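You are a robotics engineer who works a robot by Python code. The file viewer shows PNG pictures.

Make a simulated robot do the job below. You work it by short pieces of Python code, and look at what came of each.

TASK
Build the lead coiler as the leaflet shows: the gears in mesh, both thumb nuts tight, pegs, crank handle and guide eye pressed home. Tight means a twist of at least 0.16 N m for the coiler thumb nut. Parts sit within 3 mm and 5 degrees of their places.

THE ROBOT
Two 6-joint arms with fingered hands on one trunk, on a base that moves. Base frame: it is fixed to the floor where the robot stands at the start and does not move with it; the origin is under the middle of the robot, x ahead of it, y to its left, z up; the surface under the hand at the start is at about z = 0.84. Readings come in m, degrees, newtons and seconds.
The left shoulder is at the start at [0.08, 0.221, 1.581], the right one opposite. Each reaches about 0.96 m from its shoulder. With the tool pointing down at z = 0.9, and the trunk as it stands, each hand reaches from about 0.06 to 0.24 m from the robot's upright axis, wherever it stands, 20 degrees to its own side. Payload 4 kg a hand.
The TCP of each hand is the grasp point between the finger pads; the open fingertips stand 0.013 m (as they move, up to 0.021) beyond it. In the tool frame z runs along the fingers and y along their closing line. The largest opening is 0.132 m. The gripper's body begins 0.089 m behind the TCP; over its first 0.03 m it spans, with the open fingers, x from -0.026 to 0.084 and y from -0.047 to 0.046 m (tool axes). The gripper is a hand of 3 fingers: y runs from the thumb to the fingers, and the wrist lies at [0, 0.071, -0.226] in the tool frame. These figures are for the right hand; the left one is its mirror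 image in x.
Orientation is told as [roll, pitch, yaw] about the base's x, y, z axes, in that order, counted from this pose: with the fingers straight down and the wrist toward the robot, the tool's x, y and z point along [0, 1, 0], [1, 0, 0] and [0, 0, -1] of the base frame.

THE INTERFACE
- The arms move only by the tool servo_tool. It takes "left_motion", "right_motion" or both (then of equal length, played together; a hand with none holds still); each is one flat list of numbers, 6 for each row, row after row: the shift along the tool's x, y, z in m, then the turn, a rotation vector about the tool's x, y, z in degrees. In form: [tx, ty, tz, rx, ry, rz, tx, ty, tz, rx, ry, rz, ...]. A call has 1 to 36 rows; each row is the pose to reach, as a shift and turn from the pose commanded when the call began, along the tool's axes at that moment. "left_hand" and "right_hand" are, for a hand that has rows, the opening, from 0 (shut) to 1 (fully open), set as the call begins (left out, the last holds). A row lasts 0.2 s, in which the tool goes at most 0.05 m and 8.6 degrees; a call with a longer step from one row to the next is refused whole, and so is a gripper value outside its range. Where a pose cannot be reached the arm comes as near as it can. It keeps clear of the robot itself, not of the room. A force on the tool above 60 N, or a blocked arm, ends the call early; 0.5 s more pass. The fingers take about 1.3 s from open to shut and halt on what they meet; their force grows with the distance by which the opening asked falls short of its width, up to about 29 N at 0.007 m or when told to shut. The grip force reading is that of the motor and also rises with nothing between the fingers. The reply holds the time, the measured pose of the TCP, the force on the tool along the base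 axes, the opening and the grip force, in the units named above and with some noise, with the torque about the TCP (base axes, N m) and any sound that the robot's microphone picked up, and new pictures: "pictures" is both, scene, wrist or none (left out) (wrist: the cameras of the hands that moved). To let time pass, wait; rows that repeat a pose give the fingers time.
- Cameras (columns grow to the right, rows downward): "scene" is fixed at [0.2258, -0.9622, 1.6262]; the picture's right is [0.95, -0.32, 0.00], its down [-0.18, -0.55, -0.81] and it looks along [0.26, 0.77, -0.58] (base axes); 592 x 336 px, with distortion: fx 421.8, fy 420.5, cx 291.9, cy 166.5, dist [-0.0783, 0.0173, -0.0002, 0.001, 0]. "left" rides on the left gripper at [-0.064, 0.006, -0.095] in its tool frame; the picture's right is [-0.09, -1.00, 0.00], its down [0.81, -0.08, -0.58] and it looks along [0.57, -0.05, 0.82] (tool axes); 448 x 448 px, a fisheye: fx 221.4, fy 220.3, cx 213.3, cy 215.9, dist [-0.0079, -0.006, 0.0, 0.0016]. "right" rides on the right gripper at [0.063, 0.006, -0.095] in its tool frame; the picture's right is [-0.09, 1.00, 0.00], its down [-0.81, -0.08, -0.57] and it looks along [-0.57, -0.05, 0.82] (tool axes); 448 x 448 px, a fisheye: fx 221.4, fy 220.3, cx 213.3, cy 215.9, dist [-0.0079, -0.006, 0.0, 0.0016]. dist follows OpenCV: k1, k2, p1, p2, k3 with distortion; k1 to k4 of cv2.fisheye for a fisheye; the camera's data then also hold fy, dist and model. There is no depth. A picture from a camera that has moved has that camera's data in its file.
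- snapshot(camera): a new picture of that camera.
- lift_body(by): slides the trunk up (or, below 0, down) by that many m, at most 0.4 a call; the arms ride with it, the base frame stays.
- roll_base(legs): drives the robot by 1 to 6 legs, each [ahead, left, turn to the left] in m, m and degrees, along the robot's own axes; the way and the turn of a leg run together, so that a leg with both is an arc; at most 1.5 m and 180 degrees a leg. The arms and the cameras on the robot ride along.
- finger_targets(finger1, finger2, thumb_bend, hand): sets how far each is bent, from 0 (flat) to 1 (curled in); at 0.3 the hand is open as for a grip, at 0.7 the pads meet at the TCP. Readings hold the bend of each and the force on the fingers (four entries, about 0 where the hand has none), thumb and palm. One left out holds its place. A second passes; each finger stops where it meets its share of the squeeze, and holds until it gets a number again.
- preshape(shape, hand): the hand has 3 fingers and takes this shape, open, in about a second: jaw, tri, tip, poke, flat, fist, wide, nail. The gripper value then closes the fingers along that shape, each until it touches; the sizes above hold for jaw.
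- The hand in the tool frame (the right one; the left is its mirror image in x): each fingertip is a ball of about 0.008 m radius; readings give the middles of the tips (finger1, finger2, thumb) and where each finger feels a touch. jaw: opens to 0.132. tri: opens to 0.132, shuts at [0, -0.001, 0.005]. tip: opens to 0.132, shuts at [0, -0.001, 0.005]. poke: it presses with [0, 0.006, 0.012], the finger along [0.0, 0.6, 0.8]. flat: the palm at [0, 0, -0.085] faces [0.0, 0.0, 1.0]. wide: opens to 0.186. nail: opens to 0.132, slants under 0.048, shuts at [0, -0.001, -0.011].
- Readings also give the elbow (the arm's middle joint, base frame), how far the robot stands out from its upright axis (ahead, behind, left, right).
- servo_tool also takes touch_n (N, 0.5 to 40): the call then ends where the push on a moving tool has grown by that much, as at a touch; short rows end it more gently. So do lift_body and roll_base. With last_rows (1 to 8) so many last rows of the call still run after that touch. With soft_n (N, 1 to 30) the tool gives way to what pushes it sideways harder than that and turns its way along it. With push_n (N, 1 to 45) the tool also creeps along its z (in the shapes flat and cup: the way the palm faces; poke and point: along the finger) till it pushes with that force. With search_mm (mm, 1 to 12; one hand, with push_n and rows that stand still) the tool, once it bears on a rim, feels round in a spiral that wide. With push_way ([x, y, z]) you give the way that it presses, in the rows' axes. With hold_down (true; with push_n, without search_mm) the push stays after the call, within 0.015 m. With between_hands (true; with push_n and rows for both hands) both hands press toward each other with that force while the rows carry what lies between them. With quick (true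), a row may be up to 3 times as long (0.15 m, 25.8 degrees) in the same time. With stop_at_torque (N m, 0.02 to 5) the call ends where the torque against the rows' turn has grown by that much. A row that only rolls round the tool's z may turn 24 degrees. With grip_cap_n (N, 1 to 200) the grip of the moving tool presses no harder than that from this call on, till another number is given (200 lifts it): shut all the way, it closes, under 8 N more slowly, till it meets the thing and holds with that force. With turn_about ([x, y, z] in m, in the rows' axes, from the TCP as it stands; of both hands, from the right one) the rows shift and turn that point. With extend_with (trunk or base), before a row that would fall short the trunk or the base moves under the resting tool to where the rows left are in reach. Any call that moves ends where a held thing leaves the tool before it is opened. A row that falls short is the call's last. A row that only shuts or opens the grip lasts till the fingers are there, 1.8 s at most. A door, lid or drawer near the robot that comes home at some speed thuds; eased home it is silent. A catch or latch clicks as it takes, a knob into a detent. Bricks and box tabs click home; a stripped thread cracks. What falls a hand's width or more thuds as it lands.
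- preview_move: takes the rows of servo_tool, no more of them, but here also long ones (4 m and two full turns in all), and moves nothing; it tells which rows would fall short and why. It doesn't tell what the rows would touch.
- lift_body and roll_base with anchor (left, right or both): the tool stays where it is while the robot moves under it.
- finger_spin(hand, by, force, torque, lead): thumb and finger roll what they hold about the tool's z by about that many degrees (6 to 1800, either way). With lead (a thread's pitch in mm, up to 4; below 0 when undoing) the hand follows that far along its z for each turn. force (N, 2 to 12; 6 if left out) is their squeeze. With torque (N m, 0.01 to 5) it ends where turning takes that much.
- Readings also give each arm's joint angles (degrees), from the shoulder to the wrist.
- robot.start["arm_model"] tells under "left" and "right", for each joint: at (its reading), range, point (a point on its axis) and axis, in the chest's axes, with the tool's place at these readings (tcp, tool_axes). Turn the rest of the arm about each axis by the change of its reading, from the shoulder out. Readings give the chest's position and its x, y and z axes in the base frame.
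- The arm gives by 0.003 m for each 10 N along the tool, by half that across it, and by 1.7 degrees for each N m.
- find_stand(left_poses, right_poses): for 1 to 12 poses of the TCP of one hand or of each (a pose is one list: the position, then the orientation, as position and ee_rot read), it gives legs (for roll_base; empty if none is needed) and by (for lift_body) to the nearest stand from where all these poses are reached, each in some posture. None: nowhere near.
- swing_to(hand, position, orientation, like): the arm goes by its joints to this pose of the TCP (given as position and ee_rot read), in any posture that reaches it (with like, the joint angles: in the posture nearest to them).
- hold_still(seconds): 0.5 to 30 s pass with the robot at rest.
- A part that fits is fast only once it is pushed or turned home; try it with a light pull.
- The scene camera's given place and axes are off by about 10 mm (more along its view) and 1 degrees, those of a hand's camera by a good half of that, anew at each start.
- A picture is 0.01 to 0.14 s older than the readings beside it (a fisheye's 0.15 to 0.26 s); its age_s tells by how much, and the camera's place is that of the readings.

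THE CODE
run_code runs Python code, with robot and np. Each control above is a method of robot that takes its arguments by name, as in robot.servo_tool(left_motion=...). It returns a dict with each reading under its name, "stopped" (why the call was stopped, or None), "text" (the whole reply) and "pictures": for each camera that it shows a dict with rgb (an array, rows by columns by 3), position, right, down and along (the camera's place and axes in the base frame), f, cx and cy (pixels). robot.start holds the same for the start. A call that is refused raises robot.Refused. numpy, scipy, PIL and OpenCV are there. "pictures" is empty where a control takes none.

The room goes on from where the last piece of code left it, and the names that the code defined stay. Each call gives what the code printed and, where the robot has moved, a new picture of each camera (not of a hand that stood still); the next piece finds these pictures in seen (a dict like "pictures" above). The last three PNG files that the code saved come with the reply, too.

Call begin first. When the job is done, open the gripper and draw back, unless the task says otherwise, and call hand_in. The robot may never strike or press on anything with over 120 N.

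Request:
begin()

```text
The code runs in /workdir/runs/start0.
clock: 0.0
left_position: [0.7287, 0.2203, 1.0502]
left_ee_rot: [0.0, -28.6, 0.0]
left_force: [-0.6, 0.1, 0.2]
left_wrist_torque: [0.01, -0.03, -0.02]
left_width: 0.1316
left_finger_force: 0.1
left_shape: jaw
left_bend: [0.3, 0.3, 0.3]
left_finger forces: [0.0, 0.0, 0.0, 0.1, 0.0, 0.0]
left_fingertips: [[-0.0125, 0.0738, 0.0057], [0.0117, 0.0738, 0.0048], [0.0004, -0.0751, 0.0039]]
left_joint angles: [0.0, 36.7, 0.0, 56.6, 0.0, -104.5, 0.0]
left_elbow: [0.3344, 0.2226, 1.3058]
right_position: [0.6148, -0.2946, 0.9864]
right_ee_rot: [0.0, 0.1, -0.1]
right_force: [0.1, 0.7, -0.4]
right_wrist_torque: [0.03, -0.01, -0.02]
right_width: 0.1321
right_finger_force: 0.0
right_shape: jaw
right_bend: [0.3, 0.3, 0.3]
right_finger forces: [0.0, 0.0, 0.0, 0.0, 0.0, 0.0]
right_fingertips: [[0.0119, 0.0738, 0.005], [-0.012, 0.0744, 0.005], [-0.0002, -0.074, 0.0031]]
right_joint angles: [6.9, 42.6, 0.0, 33.8, -4.9, -116.0, -7.4]
right_elbow: [0.3612, -0.2541, 1.3296]
trunk travel left (down, up): [-0.834, 0.006]
robot x, y, heading: [0.0015, -0.0024, -0.1]
stands out: [0.807, 0.29, 0.292, 0.337]
chest position: [0.0065, 0.0007, 1.5817]
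chest axes: [[1.0, 0.0, -0.0037], [0.0, 1.0, 0.0002], [0.0037, -0.0002, 1.0]]
at 0 s; pictures: scene, right, left
```

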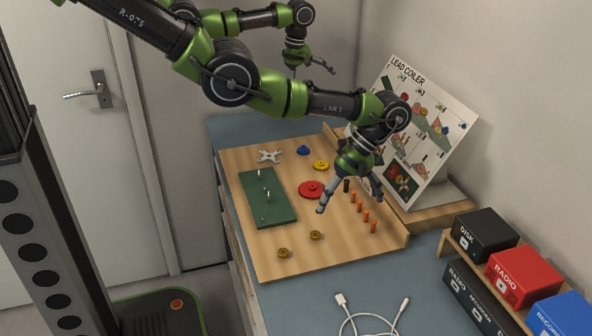

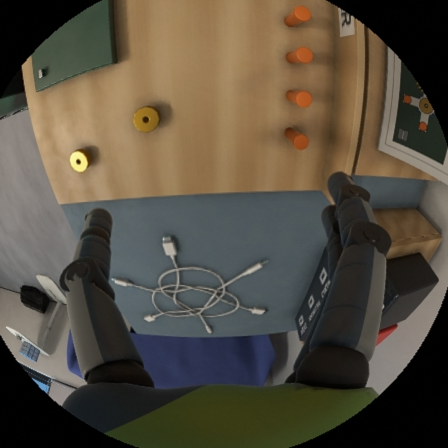

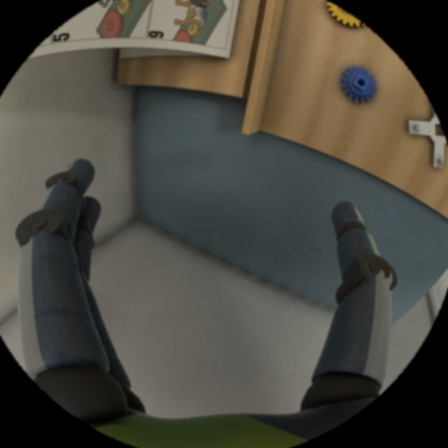

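```python
import numpy as np, cv2
from PIL import Image
print(robot.start.keys())
for k,v in robot.start['pictures'].items():
    print(k,{a:b for a,b in v.items() if a!='rgb'})
print(robot.start['arm_model'])
im=robot.start['pictures']['scene']['rgb']
Image.fromarray(im).crop((200,40,500,300)).resize((1200,1040),Image.LANCZOS).save('a.png')
```

```text
dict_keys(['stopped', 'text', 'clock', 'left_position', 'left_ee_rot', 'left_force', 'left_wrist_torque', 'left_width', 'left_finger_force', 'left_shape', 'left_bend', 'left_finger forces', 'left_fingertips', 'left_joint angles', 'left_elbow', 'right_position', 'right_ee_rot', 'right_force', 'right_wrist_torque', 'right_width', 'right_finger_force', 'right_shape', 'right_bend', 'right_finger forces', 'right_fingertips', 'right_joint angles', 'right_elbow', 'trunk travel left (down, up)', 'robot x, y, heading', 'stands out', 'chest position', 'chest axes', 'pictures', 'arm_model'])
scene {'position': array([ 0.2258, -0.9622,  1.6262]), 'right': array([ 0.9486, -0.3165,  0.    ]), 'down': array([-0.1845, -0.553 , -0.8125]), 'along': array([ 0.2571,  0.7707, -0.583 ]), 'f': 421.8, 'cx': 291.9, 'cy': 166.5, 'fy': 420.5, 'dist': array([-0.0783,  0.0173, -0.0002,  0.001 ,  0.    ]), 'model': 'radial', 'age_s': 0.094}
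right {'position': array([ 0.6202, -0.2289,  1.08  ]), 'right': array([ 0.9957, -0.0924, -0.0012]), 'down': array([-0.0749, -0.8143,  0.5756]), 'along': array([-0.0541, -0.573 , -0.8178]), 'f': 221.4, 'cx': 213.3, 'cy': 215.9, 'fy': 220.3, 'dist': array([-0.0079, -0.006 ,  0.    ,  0.0016]), 'model': 'fisheye', 'age_s': 0.241}
left {'position': array([0.6886, 0.1574, 1.1355]), 'right': array([-0.8744, -0.0917, -0.4766]), 'down': array([-0.3412,  0.8145,  0.4693]), 'along': array([ 0.3452,  0.5728, -0.7434]), 'f': 221.4, 'cx': 213.3, 'cy': 215.9, 'fy': 220.3, 'dist': array([-0.0079, -0.006 ,  0.    ,  0.0016]), 'model': 'fisheye', 'age_s': 0.207}
{'left': {'at': [0.0, 36.68, 0.0, 56.63, 0.0, -104.52, 0.0], 'range': [[-107.0, 107.0], [-66.0, 124.0], [0.0, 0.0], [2.0, 147.0], [-164.0, 164.0], [-115.0, 115.0], [-172.0, 172.0]], 'point': [[0.0738, 0.2212, 0.104], [0.0742, 0.2212, 0.0004], [0.1417, 0.2211, -0.0896], [0.3296, 0.2211, -0.2768], [0.4412, 0.2211, -0.3079], [0.6733, 0.2211, -0.2937], [0.6599, 0.2211, -0.3624]], 'axis': [[-0.0037, 0.0002, 1.0], [0.0, -1.0, 0.0002], [0.0, 0.0, 0.0], [0.0, -1.0, 0.0002], [-0.9981, 0.0, -0.0614], [0.0, -1.0, 0.0002], [0.1908, 0.0002, 0.9816]], 'slides': [False, False, False, False, False, False, False], 'tcp': [0.7208, 0.2211, -0.5253], 'tool_axes': [[0.0, 1.0, -0.0002], [0.8746, 0.0001, 0.4849], [0.4849, -0.0001, -0.8746]]}, 'right': {'at': [6.88, 42.63, 0.0, 33.83, -4.9, -116.03, -7.45], 'range': [[-107.0, 107.0], [-66.0, 124.0], [0.0, 0.0], [2.0, 147.0], [-164.0, 164.0], [-115.0, 115.0], [-172.0, 172.0]], 'point': [[0.0738, -0.2205, 0.1041], [0.0742, -0.2205, 0.0005], [0.1501, -0.2296, -0.082], [0.3549, -0.2543, -0.2487], [0.452, -0.266, -0.3109], [0.6766, -0.2931, -0.3645], [0.632, -0.2931, -0.4184]], 'axis': [[0.0037, -0.0002, -1.0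], [-0.1198, -0.9928, -0.0002], [0.0, 0.0, 0.0], [-0.1198, -0.9928, -0.0002], [0.966, -0.1165, -0.2306], [-0.0998, -0.9916, 0.0828], [-0.6382, -0.0001, -0.7699]], 'slides': [False, False, False, False, False, False, False], 'tcp': [0.6073, -0.2931, -0.5905], 'tool_axes': [[0.0, 1.0, -0.0001], [1.0, 0.0, 0.006], [0.006, -0.0001, -1.0]]}}
at 0 s; pictures: a.png
```

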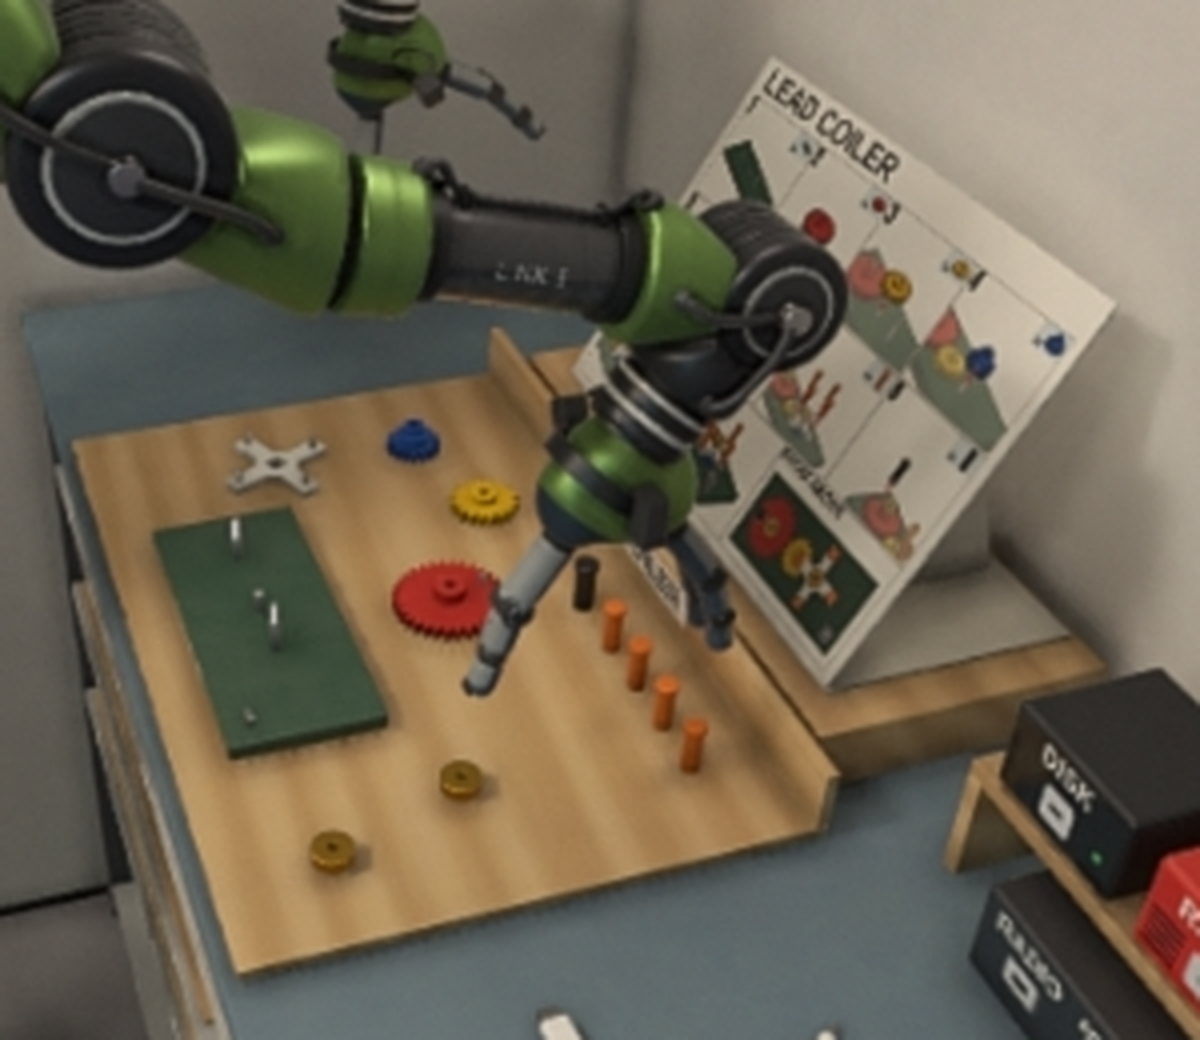

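```python
from scipy.spatial.transform import Rotation as Rot
import time
R0=np.array([[0,1,0],[1,0,0],[0,0,-1.]]).T
def rpy2R(r): return Rot.from_euler('xyz',r,degrees=True).as_matrix()@R0
def R2rpy(R): return Rot.from_matrix(R@R0.T).as_euler('xyz',degrees=True)
def ray(c,u,v):
    K=np.array([[c['f'],0,c['cx']],[0,c['fy'],c['cy']],[0,0,1.]])
    p=np.array([[[u,v]]],float)
    if c['model']=='fisheye':
        x=(u-c['cx'])/c['f']; y=(v-c['cy'])/c['fy']; td=np.hypot(x,y); th=td; k=c['dist']
        for i in range(20): th=td/(1+k[0]*th**2+k[1]*th**4+k[2]*th**6+k[3]*th**8)
        s=np.sin(th)/max(td,1e-9); d=np.array([x*s,y*s,np.cos(th)])
    else:
        q=cv2.undistortPoints(p,K,np.array(c['dist']))[0,0]; d=np.array([q[0],q[1],1.])
    d=d[0]*c['right']+d[1]*c['down']+d[2]*c['along']
    return d/np.linalg.norm(d)
def proj(c,P):
    P=np.asarray(P,float); D=P-c['position']
    x=D@c['right'];y=D@c['down'];z=D@c['along']; k=c['dist']
    if c['model']=='fisheye':
        r=np.hypot(x,y); th=np.arctan2(r,z); td=th*(1+k[0]*th**2+k[1]*th**4+k[2]*th**6+k[3]*th**8)
        s=td/np.maximum(r,1e-12); a=x*s;b=y*s
    else:
        a=x/z;b=y/z;r2=a*a+b*b; f=1+k[0]*r2+k[1]*r2*r2+k[4]*r2**3
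        a,b=a*f+2*k[2]*a*b+k[3]*(r2+2*a*a), b*f+k[2]*(r2+2*b*b)+2*k[3]*a*b
    return np.stack([a*c['f']+c['cx'],b*c['fy']+c['cy']],-1)
def onz(c,u,v,z):
    d=ray(c,u,v); return c['position']+d*(z-c['position'][2])/d[2]
def tri(obs):
    A=np.zeros((3,3));b=np.zeros(3)
    for c,u,v in obs:
        d=ray(c,u,v);M=np.eye(3)-np.outer(d,d);A+=M;b+=M@c['position']
    P=np.linalg.solve(A,b)
    return P,[np.round(proj(c,P)-[u,v],1) for c,u,v in obs]
np.set_printoptions(precision=4,suppress=True)
S0=robot.start['pictures']['scene'];RC0=robot.start['pictures']['right'];LC0=robot.start['pictures']['left']
def sc(x,y): return (200+(x+.5)/4-.5,40+(y+.5)/4-.5)
for n,(x,y) in dict(nut1=(333,848),nut2=(461,775),red=(450,600),yel=(485,500),blue=(413,440),cross=(277,463),p1=(692,768),p4=(612,650),blk=(584,608),plate1=(155,535),plate2=(292,508),plate3=(387,718),plate4=(232,752),b1=(240,972),b2=(828,828),b3=(75,440),leafBR=(830,688)).items():
    print(n,onz(S0,*sc(x,y),0.85))
print(tri([(S0,*sc(333,848)),(RC0,79,160)]))
print(tri([(S0,*sc(461,775)),(RC0,146,119)]))
print(tri([(S0,*sc(694,725)),(RC0,301,142)]))
print(tri([(S0,*sc(413,425)),(LC0,361,82)]))
```

```text
nut1 [ 0.4325 -0.272   0.85  ]
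nut2 [ 0.5302 -0.2374  0.85  ]
red [ 0.5874 -0.0656  0.85  ]
yel [0.6587 0.0445 0.85  ]
blue [0.6336 0.1444 0.85  ]
cross [0.5163 0.1473 0.85  ]
p1 [ 0.6752 -0.2796  0.85  ]
p4 [ 0.6761 -0.1549  0.85  ]
blk [ 0.6768 -0.1053  0.85  ]
plate1 [0.3996 0.0816 0.85  ]
plate2 [0.5102 0.0825 0.85  ]
plate3 [ 0.5024 -0.171   0.85  ]
plate4 [ 0.395  -0.1699  0.85  ]
b1 [ 0.3531 -0.3468  0.85  ]
b2 [ 0.7316 -0.3555  0.85  ]
b3 [0.365  0.2343 0.85  ]
leafBR [ 0.8019 -0.2401  0.85  ]
(array([ 0.4383, -0.2839,  0.8522]), [array([3.7, 2.3]), array([-7.4, -2.5])])
(array([ 0.5371, -0.2518,  0.8558]), [array([4.6, 1.6]), array([-10.8,  -3.9])])
(array([ 0.6816, -0.2818,  0.8944]), [array([ 4.2, -1.8]), array([-12.5,  -3.3])])
(array([0.643 , 0.1266, 0.8724]), [array([4.6, 0.4]), array([10.9,  9. ])])
at 0 s; pictures: none, as the robot has not moved
```

```python
ST={'r':robot.start}
def upd(r):
    ST['r']=r; return r
def pose(h):
    r=ST['r']; return np.array(r[h+'_position']),rpy2R(r[h+'_ee_rot'])
def rows_to(h,P,R=None,step=0.03,dstep=7.0,n=None,cur=None):
    p0,Rc=cur if cur is not None else pose(h)
    if R is None: R=Rc
    R=np.asarray(R,float)
    if R.shape==(3,): R=rpy2R(R)
    d=Rc.T@(np.asarray(P,float)-p0); rv=Rot.from_matrix(Rc.T@R).as_rotvec(degrees=True)
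    if n is None: n=max(1,int(np.ceil(np.linalg.norm(d)/step)),int(np.ceil(np.linalg.norm(rv)/dstep)))
    return [float(x) for i in range(1,n+1) for x in list(d*i/n)+list(rv*i/n)]
def brief(r,h=None):
    for hh in ([h] if h else ['left','right']):
        print(hh,'t',r['clock'],'pos',r[hh+'_position'],'rot',r[hh+'_ee_rot'],'F',r[hh+'_force'],'T',r[hh+'_wrist_torque'],'w',r[hh+'_width'],'ff',r[hh+'_finger_force'],'stop:',r['stopped'])
def goto(h,P,R=None,step=0.03,dstep=7.0,n=None,hand=None,quiet=False,**kw):
    a={h+'_motion':rows_to(h,P,R,step,dstep,n)}
    if hand is not None: a[h+'_hand']=hand
    r=upd(robot.servo_tool(**a,**kw))
    if not quiet: brief(r,h)
    return r
def prev(h,P,R=None):
    r=robot.preview_move(**{h+'_motion':rows_to(h,P,R,0.05,8)}); print(r['text']); return r
prev('right',[0.6,-0.15,1.12],[0,0,90])
prev('right',[0.62,-0.1,1.12],[0,-30,90])
prev('left',[0.6,0.2,1.12],[0,0,-90])
prev('left',[0.62,0.1,1.12],[0,-30,-90])
```

```text
right hand would fall short: row 1, 2, 3, 4, 5, 6, 7, 8, 9, 10, 11, 12 (row 1: joint 5 at its end (1 is at the shoulder); short by 0.015 m and 7.0 degrees; another posture of the arm reaches the last pose; with extend_with the robot looks for a place from which the rows are in reach)
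right fingertips at the last pose, as now bent (base frame): [[0.585, -0.075, 1.116], [0.609, -0.075, 1.116], [0.597, -0.224, 1.117]]
right hand would fall short: row 1, 2, 3, 4, 5, 6, 7, 8, 9, 10, 11, 12 (row 1: joint 5 at its end (1 is at the shoulder); short by 0.018 m and 7.0 degrees; another posture of the arm reaches the last pose; with extend_with the robot looks for a place from which the rows are in reach)
right fingertips at the last pose, as now bent (base frame): [[0.605, -0.032, 1.154], [0.629, -0.032, 1.154], [0.617, -0.162, 1.08]]
left hand would fall short: row 6, 7, 8, 9, 10 (row 6: joint 5 at its end (1 is at the shoulder); short by 0.014 m and 8.0 degrees; another posture of the arm reaches the last pose; with extend_with the robot looks for a place from which the rows are in reach)
left fingertips at the last pose, as now bent (base frame): [[0.586, 0.127, 1.116], [0.61, 0.127, 1.116], [0.598, 0.276, 1.117]]
every row is in reach
left fingertips at the last pose, as now bent (base frame): [[0.606, 0.034, 1.154], [0.63, 0.034, 1.154], [0.618, 0.163, 1.08]]
at 0 s; pictures: scene
```

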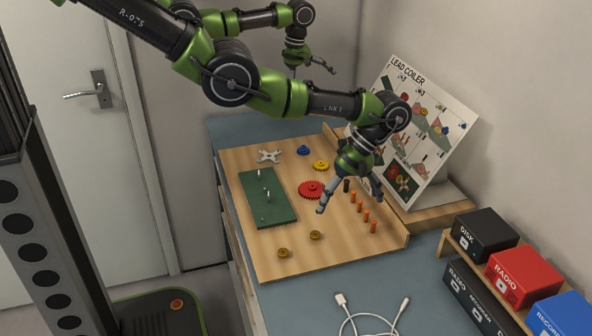

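```python
from scipy.optimize import least_squares
AM=robot.start['arm_model']
def chest():
    r=ST['r']; return np.array(r['chest position']),np.array(r['chest axes']).T
def fk(h,q,ch=None,full=False):
    m=AM[h]; cp,cR=ch if ch is not None else chest()
    Rr=np.eye(3);t=np.zeros(3);pts=[]
    for i in range(7):
        a=np.array(m['axis'][i]);p=np.array(m['point'][i])
        pts.append(cp+cR@(Rr@p+t))
        if np.linalg.norm(a)<.5: continue
        Ri=Rot.from_rotvec(a/np.linalg.norm(a)*np.radians(q[i]-m['at'][i])).as_matrix()
        t=Rr@(p-Ri@p)+t;Rr=Rr@Ri
    P=cp+cR@(Rr@np.array(m['tcp'])+t);R=cR@Rr@np.array(m['tool_axes']).T
    return (P,R,pts) if full else (P,R)
IDX=[0,1,3,4,5,6]
def ik(h,P,R,q0=None,ch=None):
    R=np.asarray(R,float)
    if R.shape==(3,): R=rpy2R(R)
    rg=np.array(AM[h]['range'])[IDX]
    if q0 is None: q0=ST['r'][h+'_joint angles']
    x0=np.clip(np.array(q0,float)[IDX],rg[:,0]+.1,rg[:,1]-.1)
    def f(x):
        q=np.zeros(7);q[IDX]=x;p,r=fk(h,q,ch)
        return np.r_[(p-P)*100,Rot.from_matrix(r@R.T).as_rotvec()*20]
    s=least_squares(f,x0,bounds=(rg[:,0],rg[:,1]),max_nfev=60)
    q=np.zeros(7);q[IDX]=s.x
    return q,np.linalg.norm(s.fun)
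print(fk('right',ST['r']['right_joint angles']))
for h in ['right','left']:
  for P in ([0.45,-0.05,0.87],[0.67,-0.2,0.88],[0.64,0.13,0.87]):
    print(h,P)
    for dz in (0,-0.15):
      ch=(chest()[0]+[0,0,dz],chest()[1])
      for yaw in range(-180,180,45):
        best=None
        for q6 in (-120,0,120):
            q,e=ik(h,np.array(P),[0,0,yaw],[0,30,0,60,0,-80,q6],ch)
            if best is None or e<best[1]-1e-3: best=(q,e)
        print('  dz',dz,'yaw',yaw,np.round(best[0]),round(best[1],2))
```

```text
(array([ 0.6112, -0.2925,  0.9884]), array([[ 0.001 ,  1.    ,  0.0018],
       [ 1.    , -0.001 , -0.0004],
       [-0.0004,  0.0018, -1.    ]]))
right [0.45, -0.05, 0.87]
  dz 0 yaw -180 [ -30.   -3.    0.   81.  -27.  -45. -137.] 0.0
  dz 0 yaw -135 [-21.  -4.   0.  81.  23. -43. 143.] 0.0
  dz 0 yaw -90 [ -15.    3.    0.   74. -139.   70.  -87.] 0.0
  dz 0 yaw -45 [-16.  12.   0.  62.  34. -96.  58.] 0.0
  dz 0 yaw 0 [ -21.   19.    0.   52.   14. -109.   21.] 0.0
  dz 0 yaw 45 [ -28.   20.    0.   52.  -12. -110.  -17.] 0.0
  dz 0 yaw 90 [-33.  13.   0.  61. -33. -97. -54.] 0.0
  dz 0 yaw 135 [-35.   4.   0.  73. -41. -73. -89.] 0.0
  dz -0.15 yaw -180 [ -30.   -5.    0.  109.  -20.  -68. -149.] 0.0
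  dz -0.15 yaw -135 [-21.  -6.   0. 109.  17. -67. 154.] 0.0
  dz -0.15 yaw -90 [-15.   0.   0. 102.  38. -90. 110.] 0.0
  dz -0.15 yaw -45 [ -16.    8.    0.   93.   39. -115.   74.] 0.73
  dz -0.15 yaw 0 [ -23.    3.    0.   94.   18. -115.   31.] 7.63
  dz -0.15 yaw 45 [ -26.    3.    0.   94.  -15. -115.  -26.] 8.01
  dz -0.15 yaw 90 [ -32.    7.    0.   93.  -37. -115.  -71.] 1.57
  dz -0.15 yaw 135 [ -35.    1.    0.  101.  -39.  -93. -106.] 0.0
right [0.67, -0.2, 0.88]
  dz 0 yaw -180 [  -3.   30.    0.   36.   -6.  -27. -172.] 0.41
  dz 0 yaw -135 [   3.   45.    0.    7. -126.   36.  -89.] 0.0
  dz 0 yaw -90 [  4.  44.   0.  12.  45. -63.  62.] 2.82
  dz 0 yaw -45 [  2.  46.   0.  12.  26. -79.  33.] 5.35
  dz 0 yaw 0 [ -2.  47.   0.  12.   1. -86.   1.] 6.39
  dz 0 yaw 45 [ -6.  46.   0.  12. -24. -80. -30.] 5.51
  dz 0 yaw 90 [ -8.  45.   0.  12. -43. -64. -59.] 3.07
  dz 0 yaw 135 [ -7.  43.   0.  12. -52. -40. -91.] 0.15
  dz -0.15 yaw -180 [  -3.   22.    0.   76.   -6.  -57. -172.] 1.3
  dz -0.15 yaw -135 [  3.  26.   0.  70.  31. -69. 128.] 0.0
  dz -0.15 yaw -90 [   5.   36.    0.   53. -140.   92.  -95.] 0.0
  dz -0.15 yaw -45 [   3.   53.    0.   22.   27. -105.   42.] 0.0
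  dz -0.15 yaw 0 [  -2.   58.    0.   12.    1. -108.    2.] 1.01
  dz -0.15 yaw 45 [  -6.   57.    0.   12.  -24. -102.  -37.] 0.01
  dz -0.15 yaw 90 [ -9.  37.   0.  51. -40. -94. -82.] 0.0
  dz -0.15 yaw 135 [  -7.   26.    0.   69.  -33.  -71. -124.] 0.0
right [0.64, 0.13, 0.87]
  dz 0 yaw -180 [ -35.   44.    0.   12.  -54.  -25. -101.] 4.35
  dz 0 yaw -135 [-31.  43.   0.  12.  37. -14. 133.] 3.81
  dz 0 yaw -90 [-28.  44.   0.  12.  55. -40.  79.] 5.63
  dz 0 yaw -45 [-27.  46.   0.  12.  41. -62.  51.] 8.36
  dz 0 yaw 0 [-30.  47.   0.  12.  18. -76.  22.] 10.4
  dz 0 yaw 45 [-33.  48.   0.  12.  -8. -78.  -9.] 10.8
  dz 0 yaw 90 [-36.  47.   0.  12. -32. -69. -39.] 9.38
  dz 0 yaw 135 [-37.  45.   0.  12. -50. -50. -67.] 6.78
  dz -0.15 yaw -180 [ -36.   39.    0.   47.  -27.  -54. -134.] 0.0
  dz -0.15 yaw -135 [-30.  36.   0.  51.  12. -49. 161.] 0.0
  dz -0.15 yaw -90 [-27.  46.   0.  32.  40. -64. 103.] 0.0
  dz -0.15 yaw -45 [-26.  57.   0.  12.  38. -81.  61.] 2.48
  dz -0.15 yaw 0 [-29.  58.   0.  12.  18. -96.  27.] 4.9
  dz -0.15 yaw 45 [-33.  59.   0.  12.  -8. -99. -11.] 5.37
  dz -0.15 yaw 90 [-37.  58.   0.  12. -31. -88. -47.] 3.69
  dz -0.15 yaw 135 [-38.  57.   0.  12. -43. -68. -80.] 0.6
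left [0.45, -0.05, 0.87]
  dz 0 yaw -180 [ -42.    7.    0.   70.  -34.  -50. -121.] 0.0
  dz 0 yaw -135 [-45.  16.   0.  58. -41. -77. -79.] 0.0
  dz 0 yaw -90 [-43.  27.   0.  40. -28. -96. -43.] 0.0
  dz 0 yaw -45 [-38.  37.   0.  22.  -5. -99.  -6.] 0.0
  dz 0 yaw 0 [-32.  31.   0.  32.  20. -99.  28.] 0.0
  dz 0 yaw 45 [-28.  20.   0.  51.  38. -86.  65.] 0.0
  dz 0 yaw 90 [-29.   9.   0.  66.  40. -61. 103.] 0.0
  dz 0 yaw 135 [-35.   4.   0.  73.  11. -38. 164.] 0.0
  dz -0.15 yaw -180 [ -42.    4.    0.   99.  -27.  -72. -136.] 0.0
  dz -0.15 yaw -135 [-45.  11.   0.  89. -40. -98. -97.] 0.0
  dz -0.15 yaw -90 [-42.  17.   0.  80. 147. 115. 120.] 2.74
  dz -0.15 yaw -45 [ -37.   15.    0.   78.   -7. -115.  -11.] 7.96
  dz -0.15 yaw 0 [ -33.   16.    0.   79.   25. -115.   44.] 5.46
  dz -0.15 yaw 45 [ -28.   15.    0.   85.   40. -108.   83.] 0.0
  dz -0.15 yaw 90 [-29.   6.   0.  96.  35. -82. 120.] 0.0
  dz -0.15 yaw 135 [-35.   1.   0. 101.   7. -63. 169.] 0.0
left [0.67, -0.2, 0.88]
  dz 0 yaw -180 [-38.  46.   0.  12. 122.  24.  85.] 8.3
  dz 0 yaw -135 [-40.  47.   0.  12. 130.  48. 116.] 10.64
  dz 0 yaw -90 [-39.  49.   0.  12. 149.  66. 144.] 13.11
  dz 0 yaw -45 [-36.  50.   0.  12.  -6. -75.  -7.] 14.39
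  dz 0 yaw 0 [-33.  50.   0.  12.  21. -71.  24.] 13.85
  dz 0 yaw 45 [-32.  48.   0.  12.  43. -57.  53.] 11.75
  dz 0 yaw 90 [ -32.   47.    0.   12. -123.   35. -100.] 9.16
  dz 0 yaw 135 [-35.  46.   0.  12.  33. -10. 140.] 7.63
  dz -0.15 yaw -180 [ -39.   58.    0.   12.  -38.  -40. -118.] 1.7
  dz -0.15 yaw -135 [-41.  58.   0.  12. 137.  64. 104.] 4.63
  dz -0.15 yaw -90 [-39.  60.   0.  12. 150.  83. 137.] 7.6
  dz -0.15 yaw -45 [-36.  60.   0.  12.  -6. -93.  -8.] 9.13
  dz -0.15 yaw 0 [-33.  60.   0.  12.  21. -89.  29.] 8.48
  dz -0.15 yaw 45 [-31.  59.   0.  12.  39. -73.  63.] 5.98
  dz -0.15 yaw 90 [-31.  58.   0.  12.  44. -50.  98.] 2.8
  dz -0.15 yaw 135 [-35.  57.   0.  12.  14. -29. 160.] 0.83
left [0.64, 0.13, 0.87]
  dz 0 yaw -180 [ -11.   25.    0.   43.  -14.  -29. -159.] 0.0
  dz 0 yaw -135 [-16.  37.   0.  22. -49. -48. -89.] 0.0
  dz 0 yaw -90 [-16.  43.   0.  12. 139.  68. 126.] 2.73
  dz 0 yaw -45 [-13.  45.   0.  12. -20. -83. -25.] 4.95
  dz 0 yaw 0 [ -8.  45.   0.  12.   5. -86.   7.] 5.51
  dz 0 yaw 45 [ -4.  44.   0.  12.  29. -78.  37.] 4.2
  dz 0 yaw 90 [  -2.   43.    0.   12. -133.   60. -114.] 1.52
  dz 0 yaw 135 [ -5.  29.   0.  36.  40. -40. 114.] 0.0
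  dz -0.15 yaw -180 [ -11.   18.    0.   79.   -8.  -58. -168.] 0.0
  dz -0.15 yaw -135 [ -16.   24.    0.   71.  -35.  -76. -116.] 0.0
  dz -0.15 yaw -90 [-16.  34.   0.  54. -39. -99. -76.] 0.0
  dz -0.15 yaw -45 [ -13.   47.    0.   32.  -22. -112.  -34.] 0.0
  dz -0.15 yaw 0 [  -8.   54.    0.   18.    6. -111.    8.] 0.0
  dz -0.15 yaw 45 [  -4.   41.    0.   42.   31. -109.   52.] 0.0
  dz -0.15 yaw 90 [  -2.   29.    0.   62. -140.   90.  -87.] 0.0
  dz -0.15 yaw 135 [ -5.  21.   0.  76.  27. -67. 136.] 0.0
at 0 s; pictures: none, as the robot has not moved
```

```python
BR=onz(S0,*sc(830,688),0.89);BL=onz(S0,*sc(572,370),0.89);print(BR,BL)
def ony(c,u,v,y):
    d=ray(c,u,v); return c['position']+d*(y-c['position'][1])/d[1]
print(ony(S0,*sc(1115,303),BR[1]),ony(S0,*sc(772,58),BL[1]))
prev('left',[0.70,0.03,1.12],[0,-50,0])
r=goto('left',[0.70,0.03,1.12],[0,-50,0],pictures='both')
def save(c,name='a.png',box=None,k=2,rot=0):
    im=Image.fromarray(c['rgb'] if isinstance(c,dict) else c)
    if box: im=im.crop(box)
    im=im.resize((int(im.width*k),int(im.height*k)),Image.BICUBIC)
    if rot: im=im.rotate(rot,expand=True)
    im.save(name)
save(r['pictures']['left'],'a.png',k=2.5,rot=-90)
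```

```text
[ 0.7722 -0.2773  0.89  ] [0.7766 0.1465 0.89  ]
[ 0.9191 -0.2773  1.1518] [0.9295 0.1465 1.148 ]
every row is in reach
left fingertips at the last pose, as now bent (base frame): [[0.75, 0.019, 1.175], [0.75, 0.043, 1.175], [0.653, 0.031, 1.061]]
left t 3.0 pos [0.6985, 0.0303, 1.1227] rot [0.0, -50.0, -0.2] F [-0.5, -0.2, 0.2] T [-0.02, 0.02, -0.02] w 0.1316 ff 0.1 stop: None
at 3 s; pictures: scene, left, a.png
```

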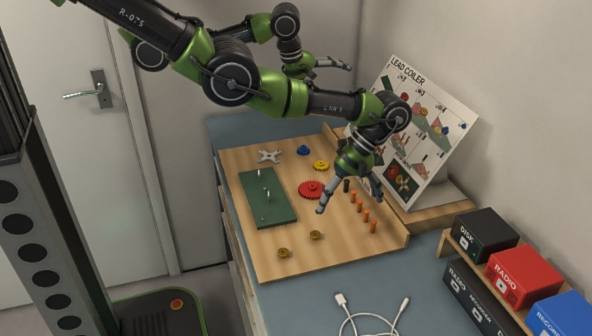

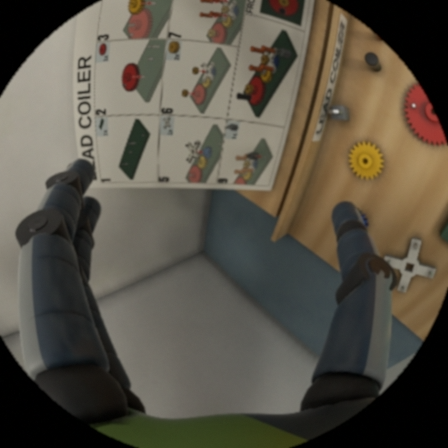

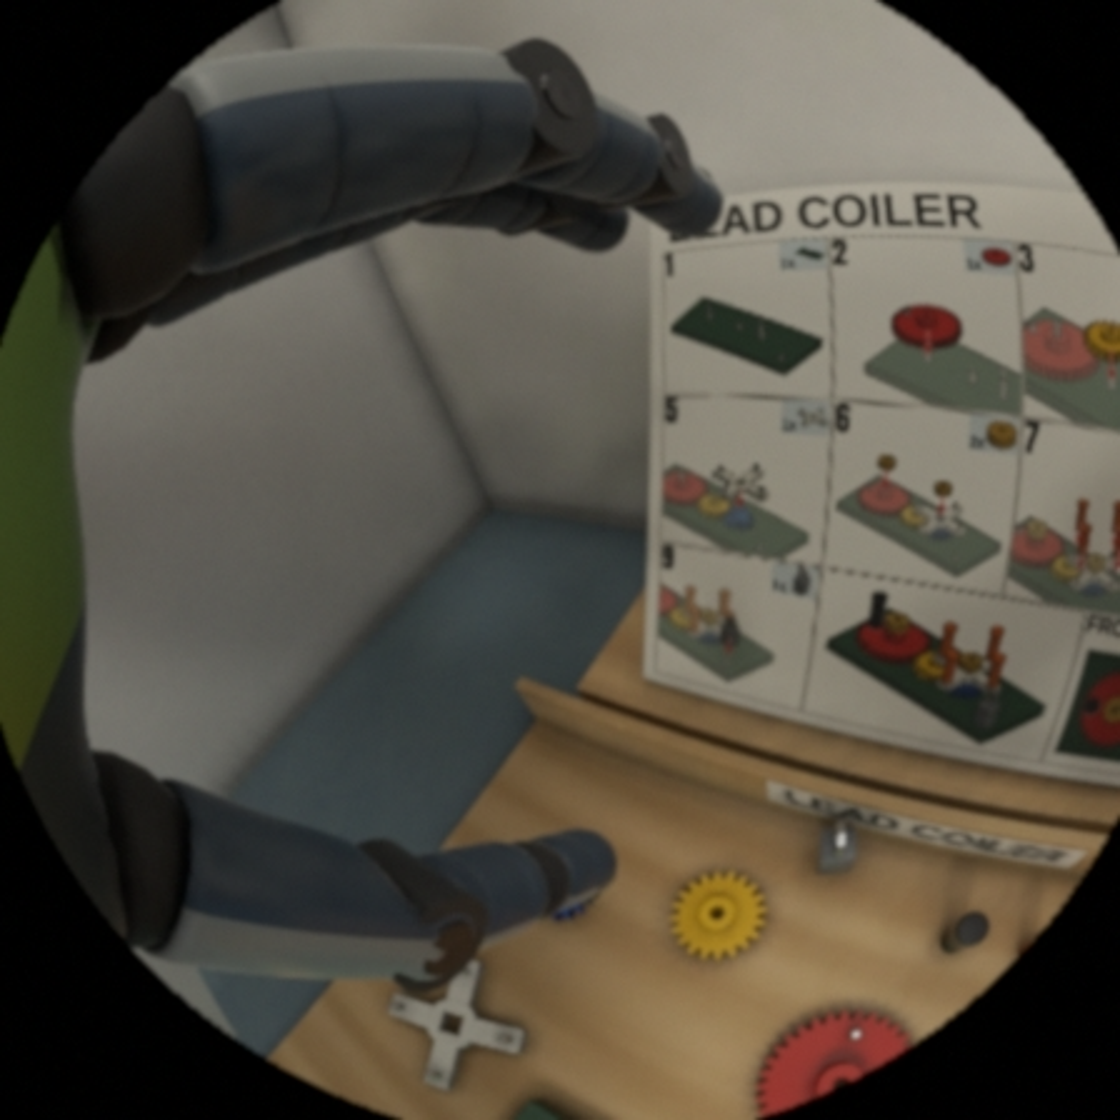

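```python
VL=[r['pictures']['left']]
r=goto('left',[0.62,0.36,1.12],[0,-40,0])
prev('right',[0.68,-0.25,1.08],[0,-55,0])
r=goto('right',[0.68,-0.25,1.08],[0,-55,0],pictures='wrist')
VR=[RC0,r['pictures']['right']]
prev('right',[0.76,-0.08,1.06],[0,-58,0])
r=goto('right',[0.76,-0.08,1.06],[0,-58,0],pictures='both')
VR.append(r['pictures']['right'])
save(VR[1],'a.png',k=2.5,rot=90);save(VR[2],'b.png',k=2.5,rot=90)
```

```text
left t 6.4 pos [0.6195, 0.3593, 1.1169] rot [0.0, -39.9, 0.2] F [-0.5, 0.0, 0.0] T [0.0, 0.0, 0.02] w 0.1316 ff 0.0 stop: None
right hand would fall short: row 1, 2, 3, 4, 5, 6, 7 (row 1: joint 5 at its end (1 is at the shoulder); short by 0.017 m and 7.0 degrees; another posture of the arm reaches the last pose; with extend_with the robot looks for a place from which the rows are in reach)
right fingertips at the last pose, as now bent (base frame): [[0.724, -0.237, 1.138], [0.724, -0.261, 1.138], [0.638, -0.249, 1.017]]
right t 7.0 pos [0.6162, -0.2916, 0.9859] rot [-0.2, -0.1, 0.0] F [-0.2, -0.4, 0.7] T [0.01, 0.01, 0.02] w 0.1321 ff 0.1 stop: None
right hand would fall short: row 1 (row 1: joint 5 at its end (1 is at the shoulder); short by 0.022 m and 5.0 degrees; another posture of the arm reaches the last pose; with extend_with the robot looks for a place from which the rows are in reach)
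right fingertips at the last pose, as now bent (base frame): [[0.799, -0.07, 1.123], [0.799, -0.094, 1.123], [0.72, -0.082, 0.997]]
right t 10.2 pos [0.7571, -0.082, 1.063] rot [0.6, -58.3, -0.7] F [-0.2, -0.4, -0.6] T [-0.02, 0.0, 0.01] w 0.1321 ff 0.0 stop: None
at 10 s; pictures: scene, right, left, a.png, b.png
```

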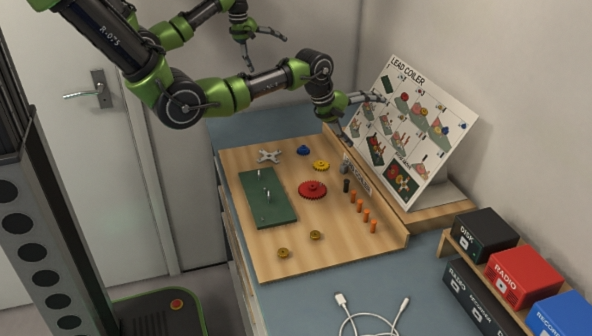

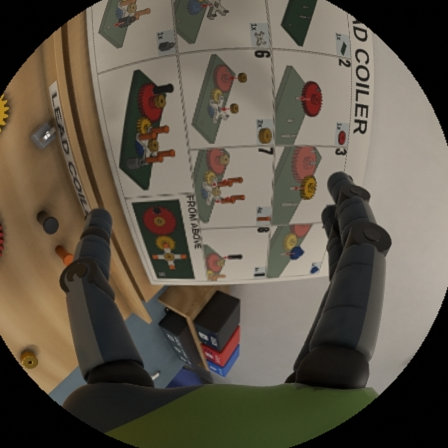

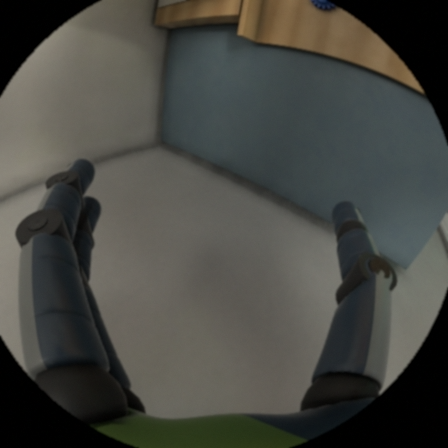

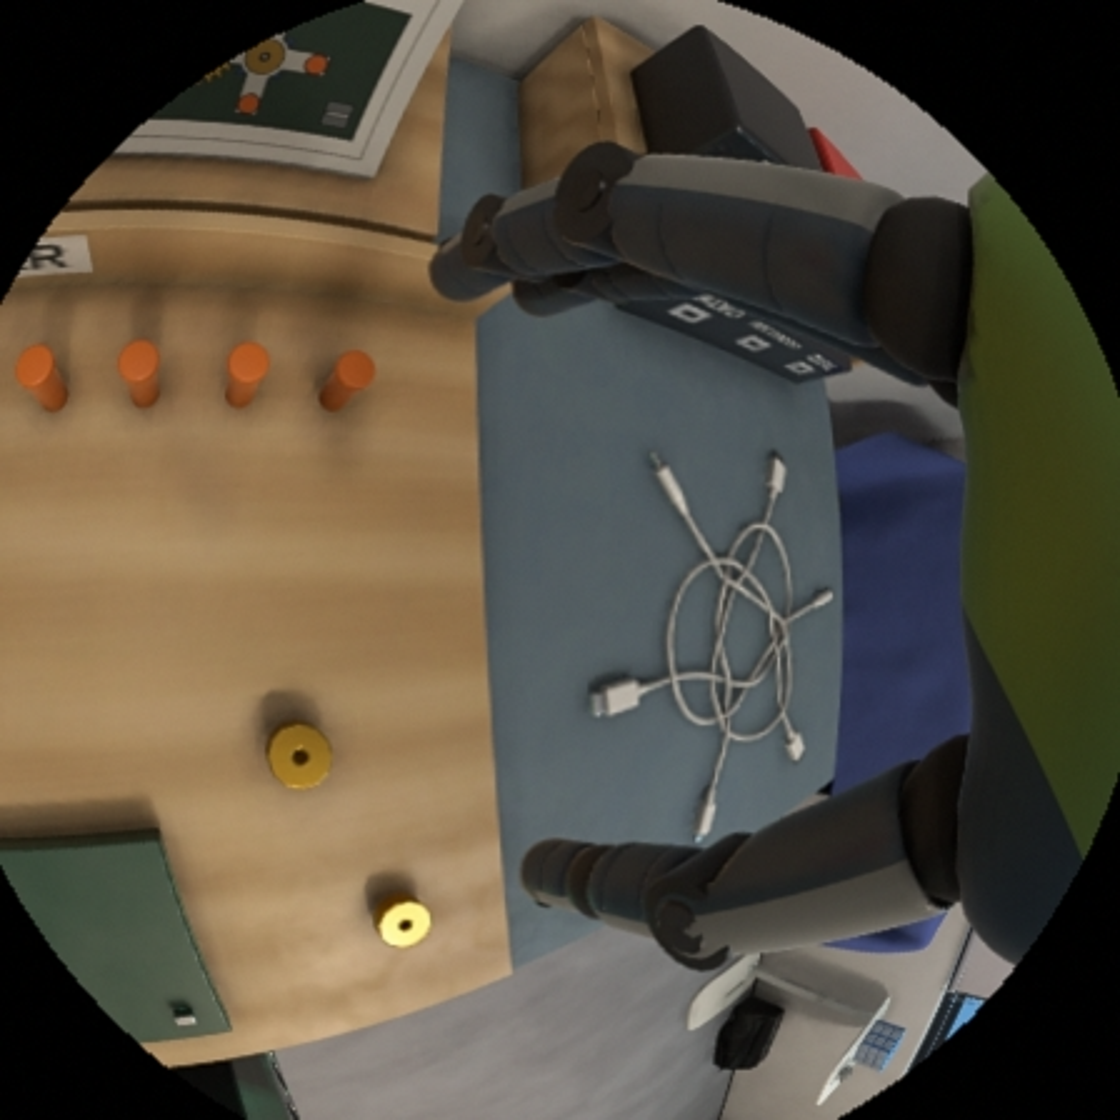

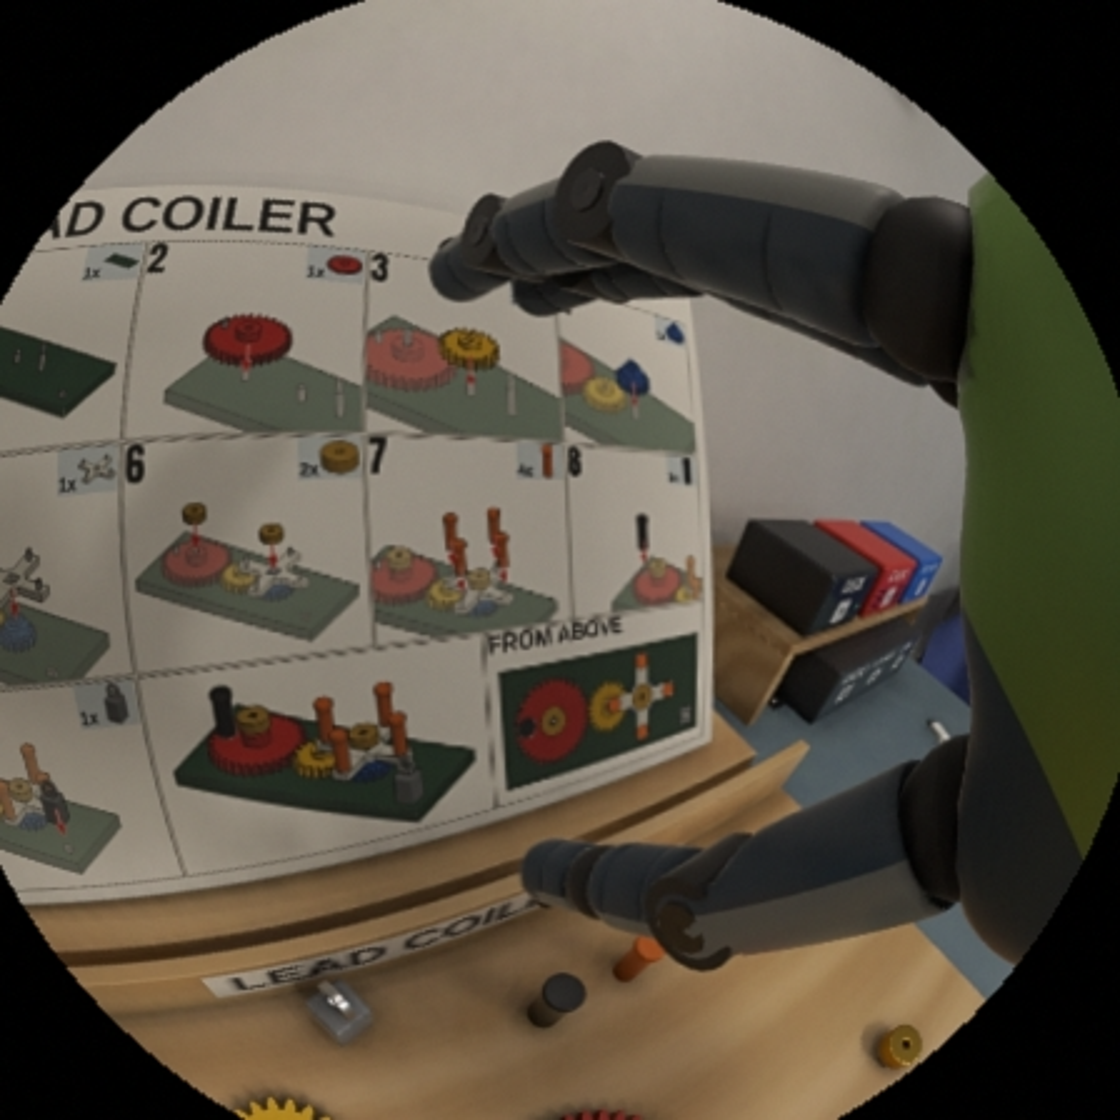

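```python
c=VR[2]
def rr(x,y): # from 2.5x rot90 picture to pixel
    return (447-((y+.5)/2.5-.5),(x+.5)/2.5-.5)
def rl(x,y):
    return ((y+.5)/2.5-.5,447-((x+.5)/2.5-.5))
pts=[]
for a,b in [((157,260),(840,254)),((135,466),(842,418)),((378,458),(1031,438)),((381,268),(1026,259)),((185,876),(803,708)),((497,806),(1045,760))]:
    P,e=tri([(c,*rr(*a)),(VL[0],*rl(*b))]);print(P,e);pts.append(P)
n=np.array([-0.865,0,0.5])
print([round(n@(p-np.array([0.774,0,0.89])),4) for p in pts])
def rect(c,O,U,V,w,h,res):
    xs=np.arange(0,w,res);ys=np.arange(0,h,res)
    P=O+xs[None,:,None]*U+ys[:,None,None]*V
    uv=proj(c,P).astype(np.float32)
    return cv2.remap(c['rgb'],uv[...,0],uv[...,1],cv2.INTER_CUBIC)
```

```text
[0.9347 0.0054 1.1193] [array([-0.1,  1.2]), array([-0.,  1.])]
[0.8847 0.007  1.0451] [array([-0. ,  0.2]), array([-0. ,  0.2])]
[ 0.8819 -0.0935  1.0437] [array([-1.1,  1.6]), array([-1.1,  1.2])]
[ 0.929  -0.0968  1.1201] [array([-0.9,  1.9]), array([-0.8,  1.7])]
[0.8406 0.0261 0.8429] [array([-1.1, -0.4]), array([-0.6, -0.7])]
[ 0.8091 -0.1448  0.8821] [array([-2.7,  0.9]), array([-2.5, -0.6])]
[np.float64(-0.0243), np.float64(-0.0182), np.float64(-0.0165), np.float64(-0.019), np.float64(-0.0812), np.float64(-0.0343)]
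at 10 s; pictures: none, as the robot has not moved
```

```python
def go(h,P,R=None,tol=0.006,**kw):
    r=goto(h,P,R,**kw)
    e=np.linalg.norm(np.array(r[h+'_position'])-P)
    if e>tol or r['stopped']: 
        print(r['text']); raise RuntimeError('fell short %.4f'%e)
    return r
def snap(h):
    r=robot.snapshot(camera=h); return r['pictures'][h]
LV=[]
for P in ([0.775,-0.03,1.005],[0.775,-0.12,1.005],[0.775,-0.23,1.005]):
    go('right',P,[0,-58,0]); LV.append(snap('right'))
Vv=np.array([-0.5,0,-0.865]);Uu=np.array([0,-1.,0])
O=np.array([0.8847,0.007,1.0451])
def leaf(c,name,y0,w=0.26,v0=-0.02,h=0.24,res=0.00022):
    Image.fromarray(rect(c,O+np.array([0,y0-0.007,0])+Vv*v0,Uu,Vv,w,h,res)).save(name)
leaf(LV[0],'a.png',0.13);leaf(LV[1],'b.png',0.05);leaf(LV[2],'c.png',-0.05)
```

```text
right t 11.4 pos [0.7737, -0.0318, 1.0059] rot [-0.2, -58.2, 0.4] F [-0.2, 0.3, 0.0] T [-0.04, 0.01, 0.02] w 0.1321 ff 0.0 stop: None
right t 12.6 pos [0.7757, -0.1189, 1.0042] rot [0.1, -57.6, -0.2] F [-0.1, -0.1, -0.1] T [0.0, -0.02, 0.0] w 0.1321 ff 0.0 stop: None
right t 14.0 pos [0.7762, -0.2287, 1.0047] rot [-0.3, -57.9, 0.1] F [-0.7, -0.4, 0.1] T [0.0, -0.03, -0.03] w 0.1321 ff 0.1 stop: None
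at 14 s; pictures: scene, right, a.png, b.png, c.png
```

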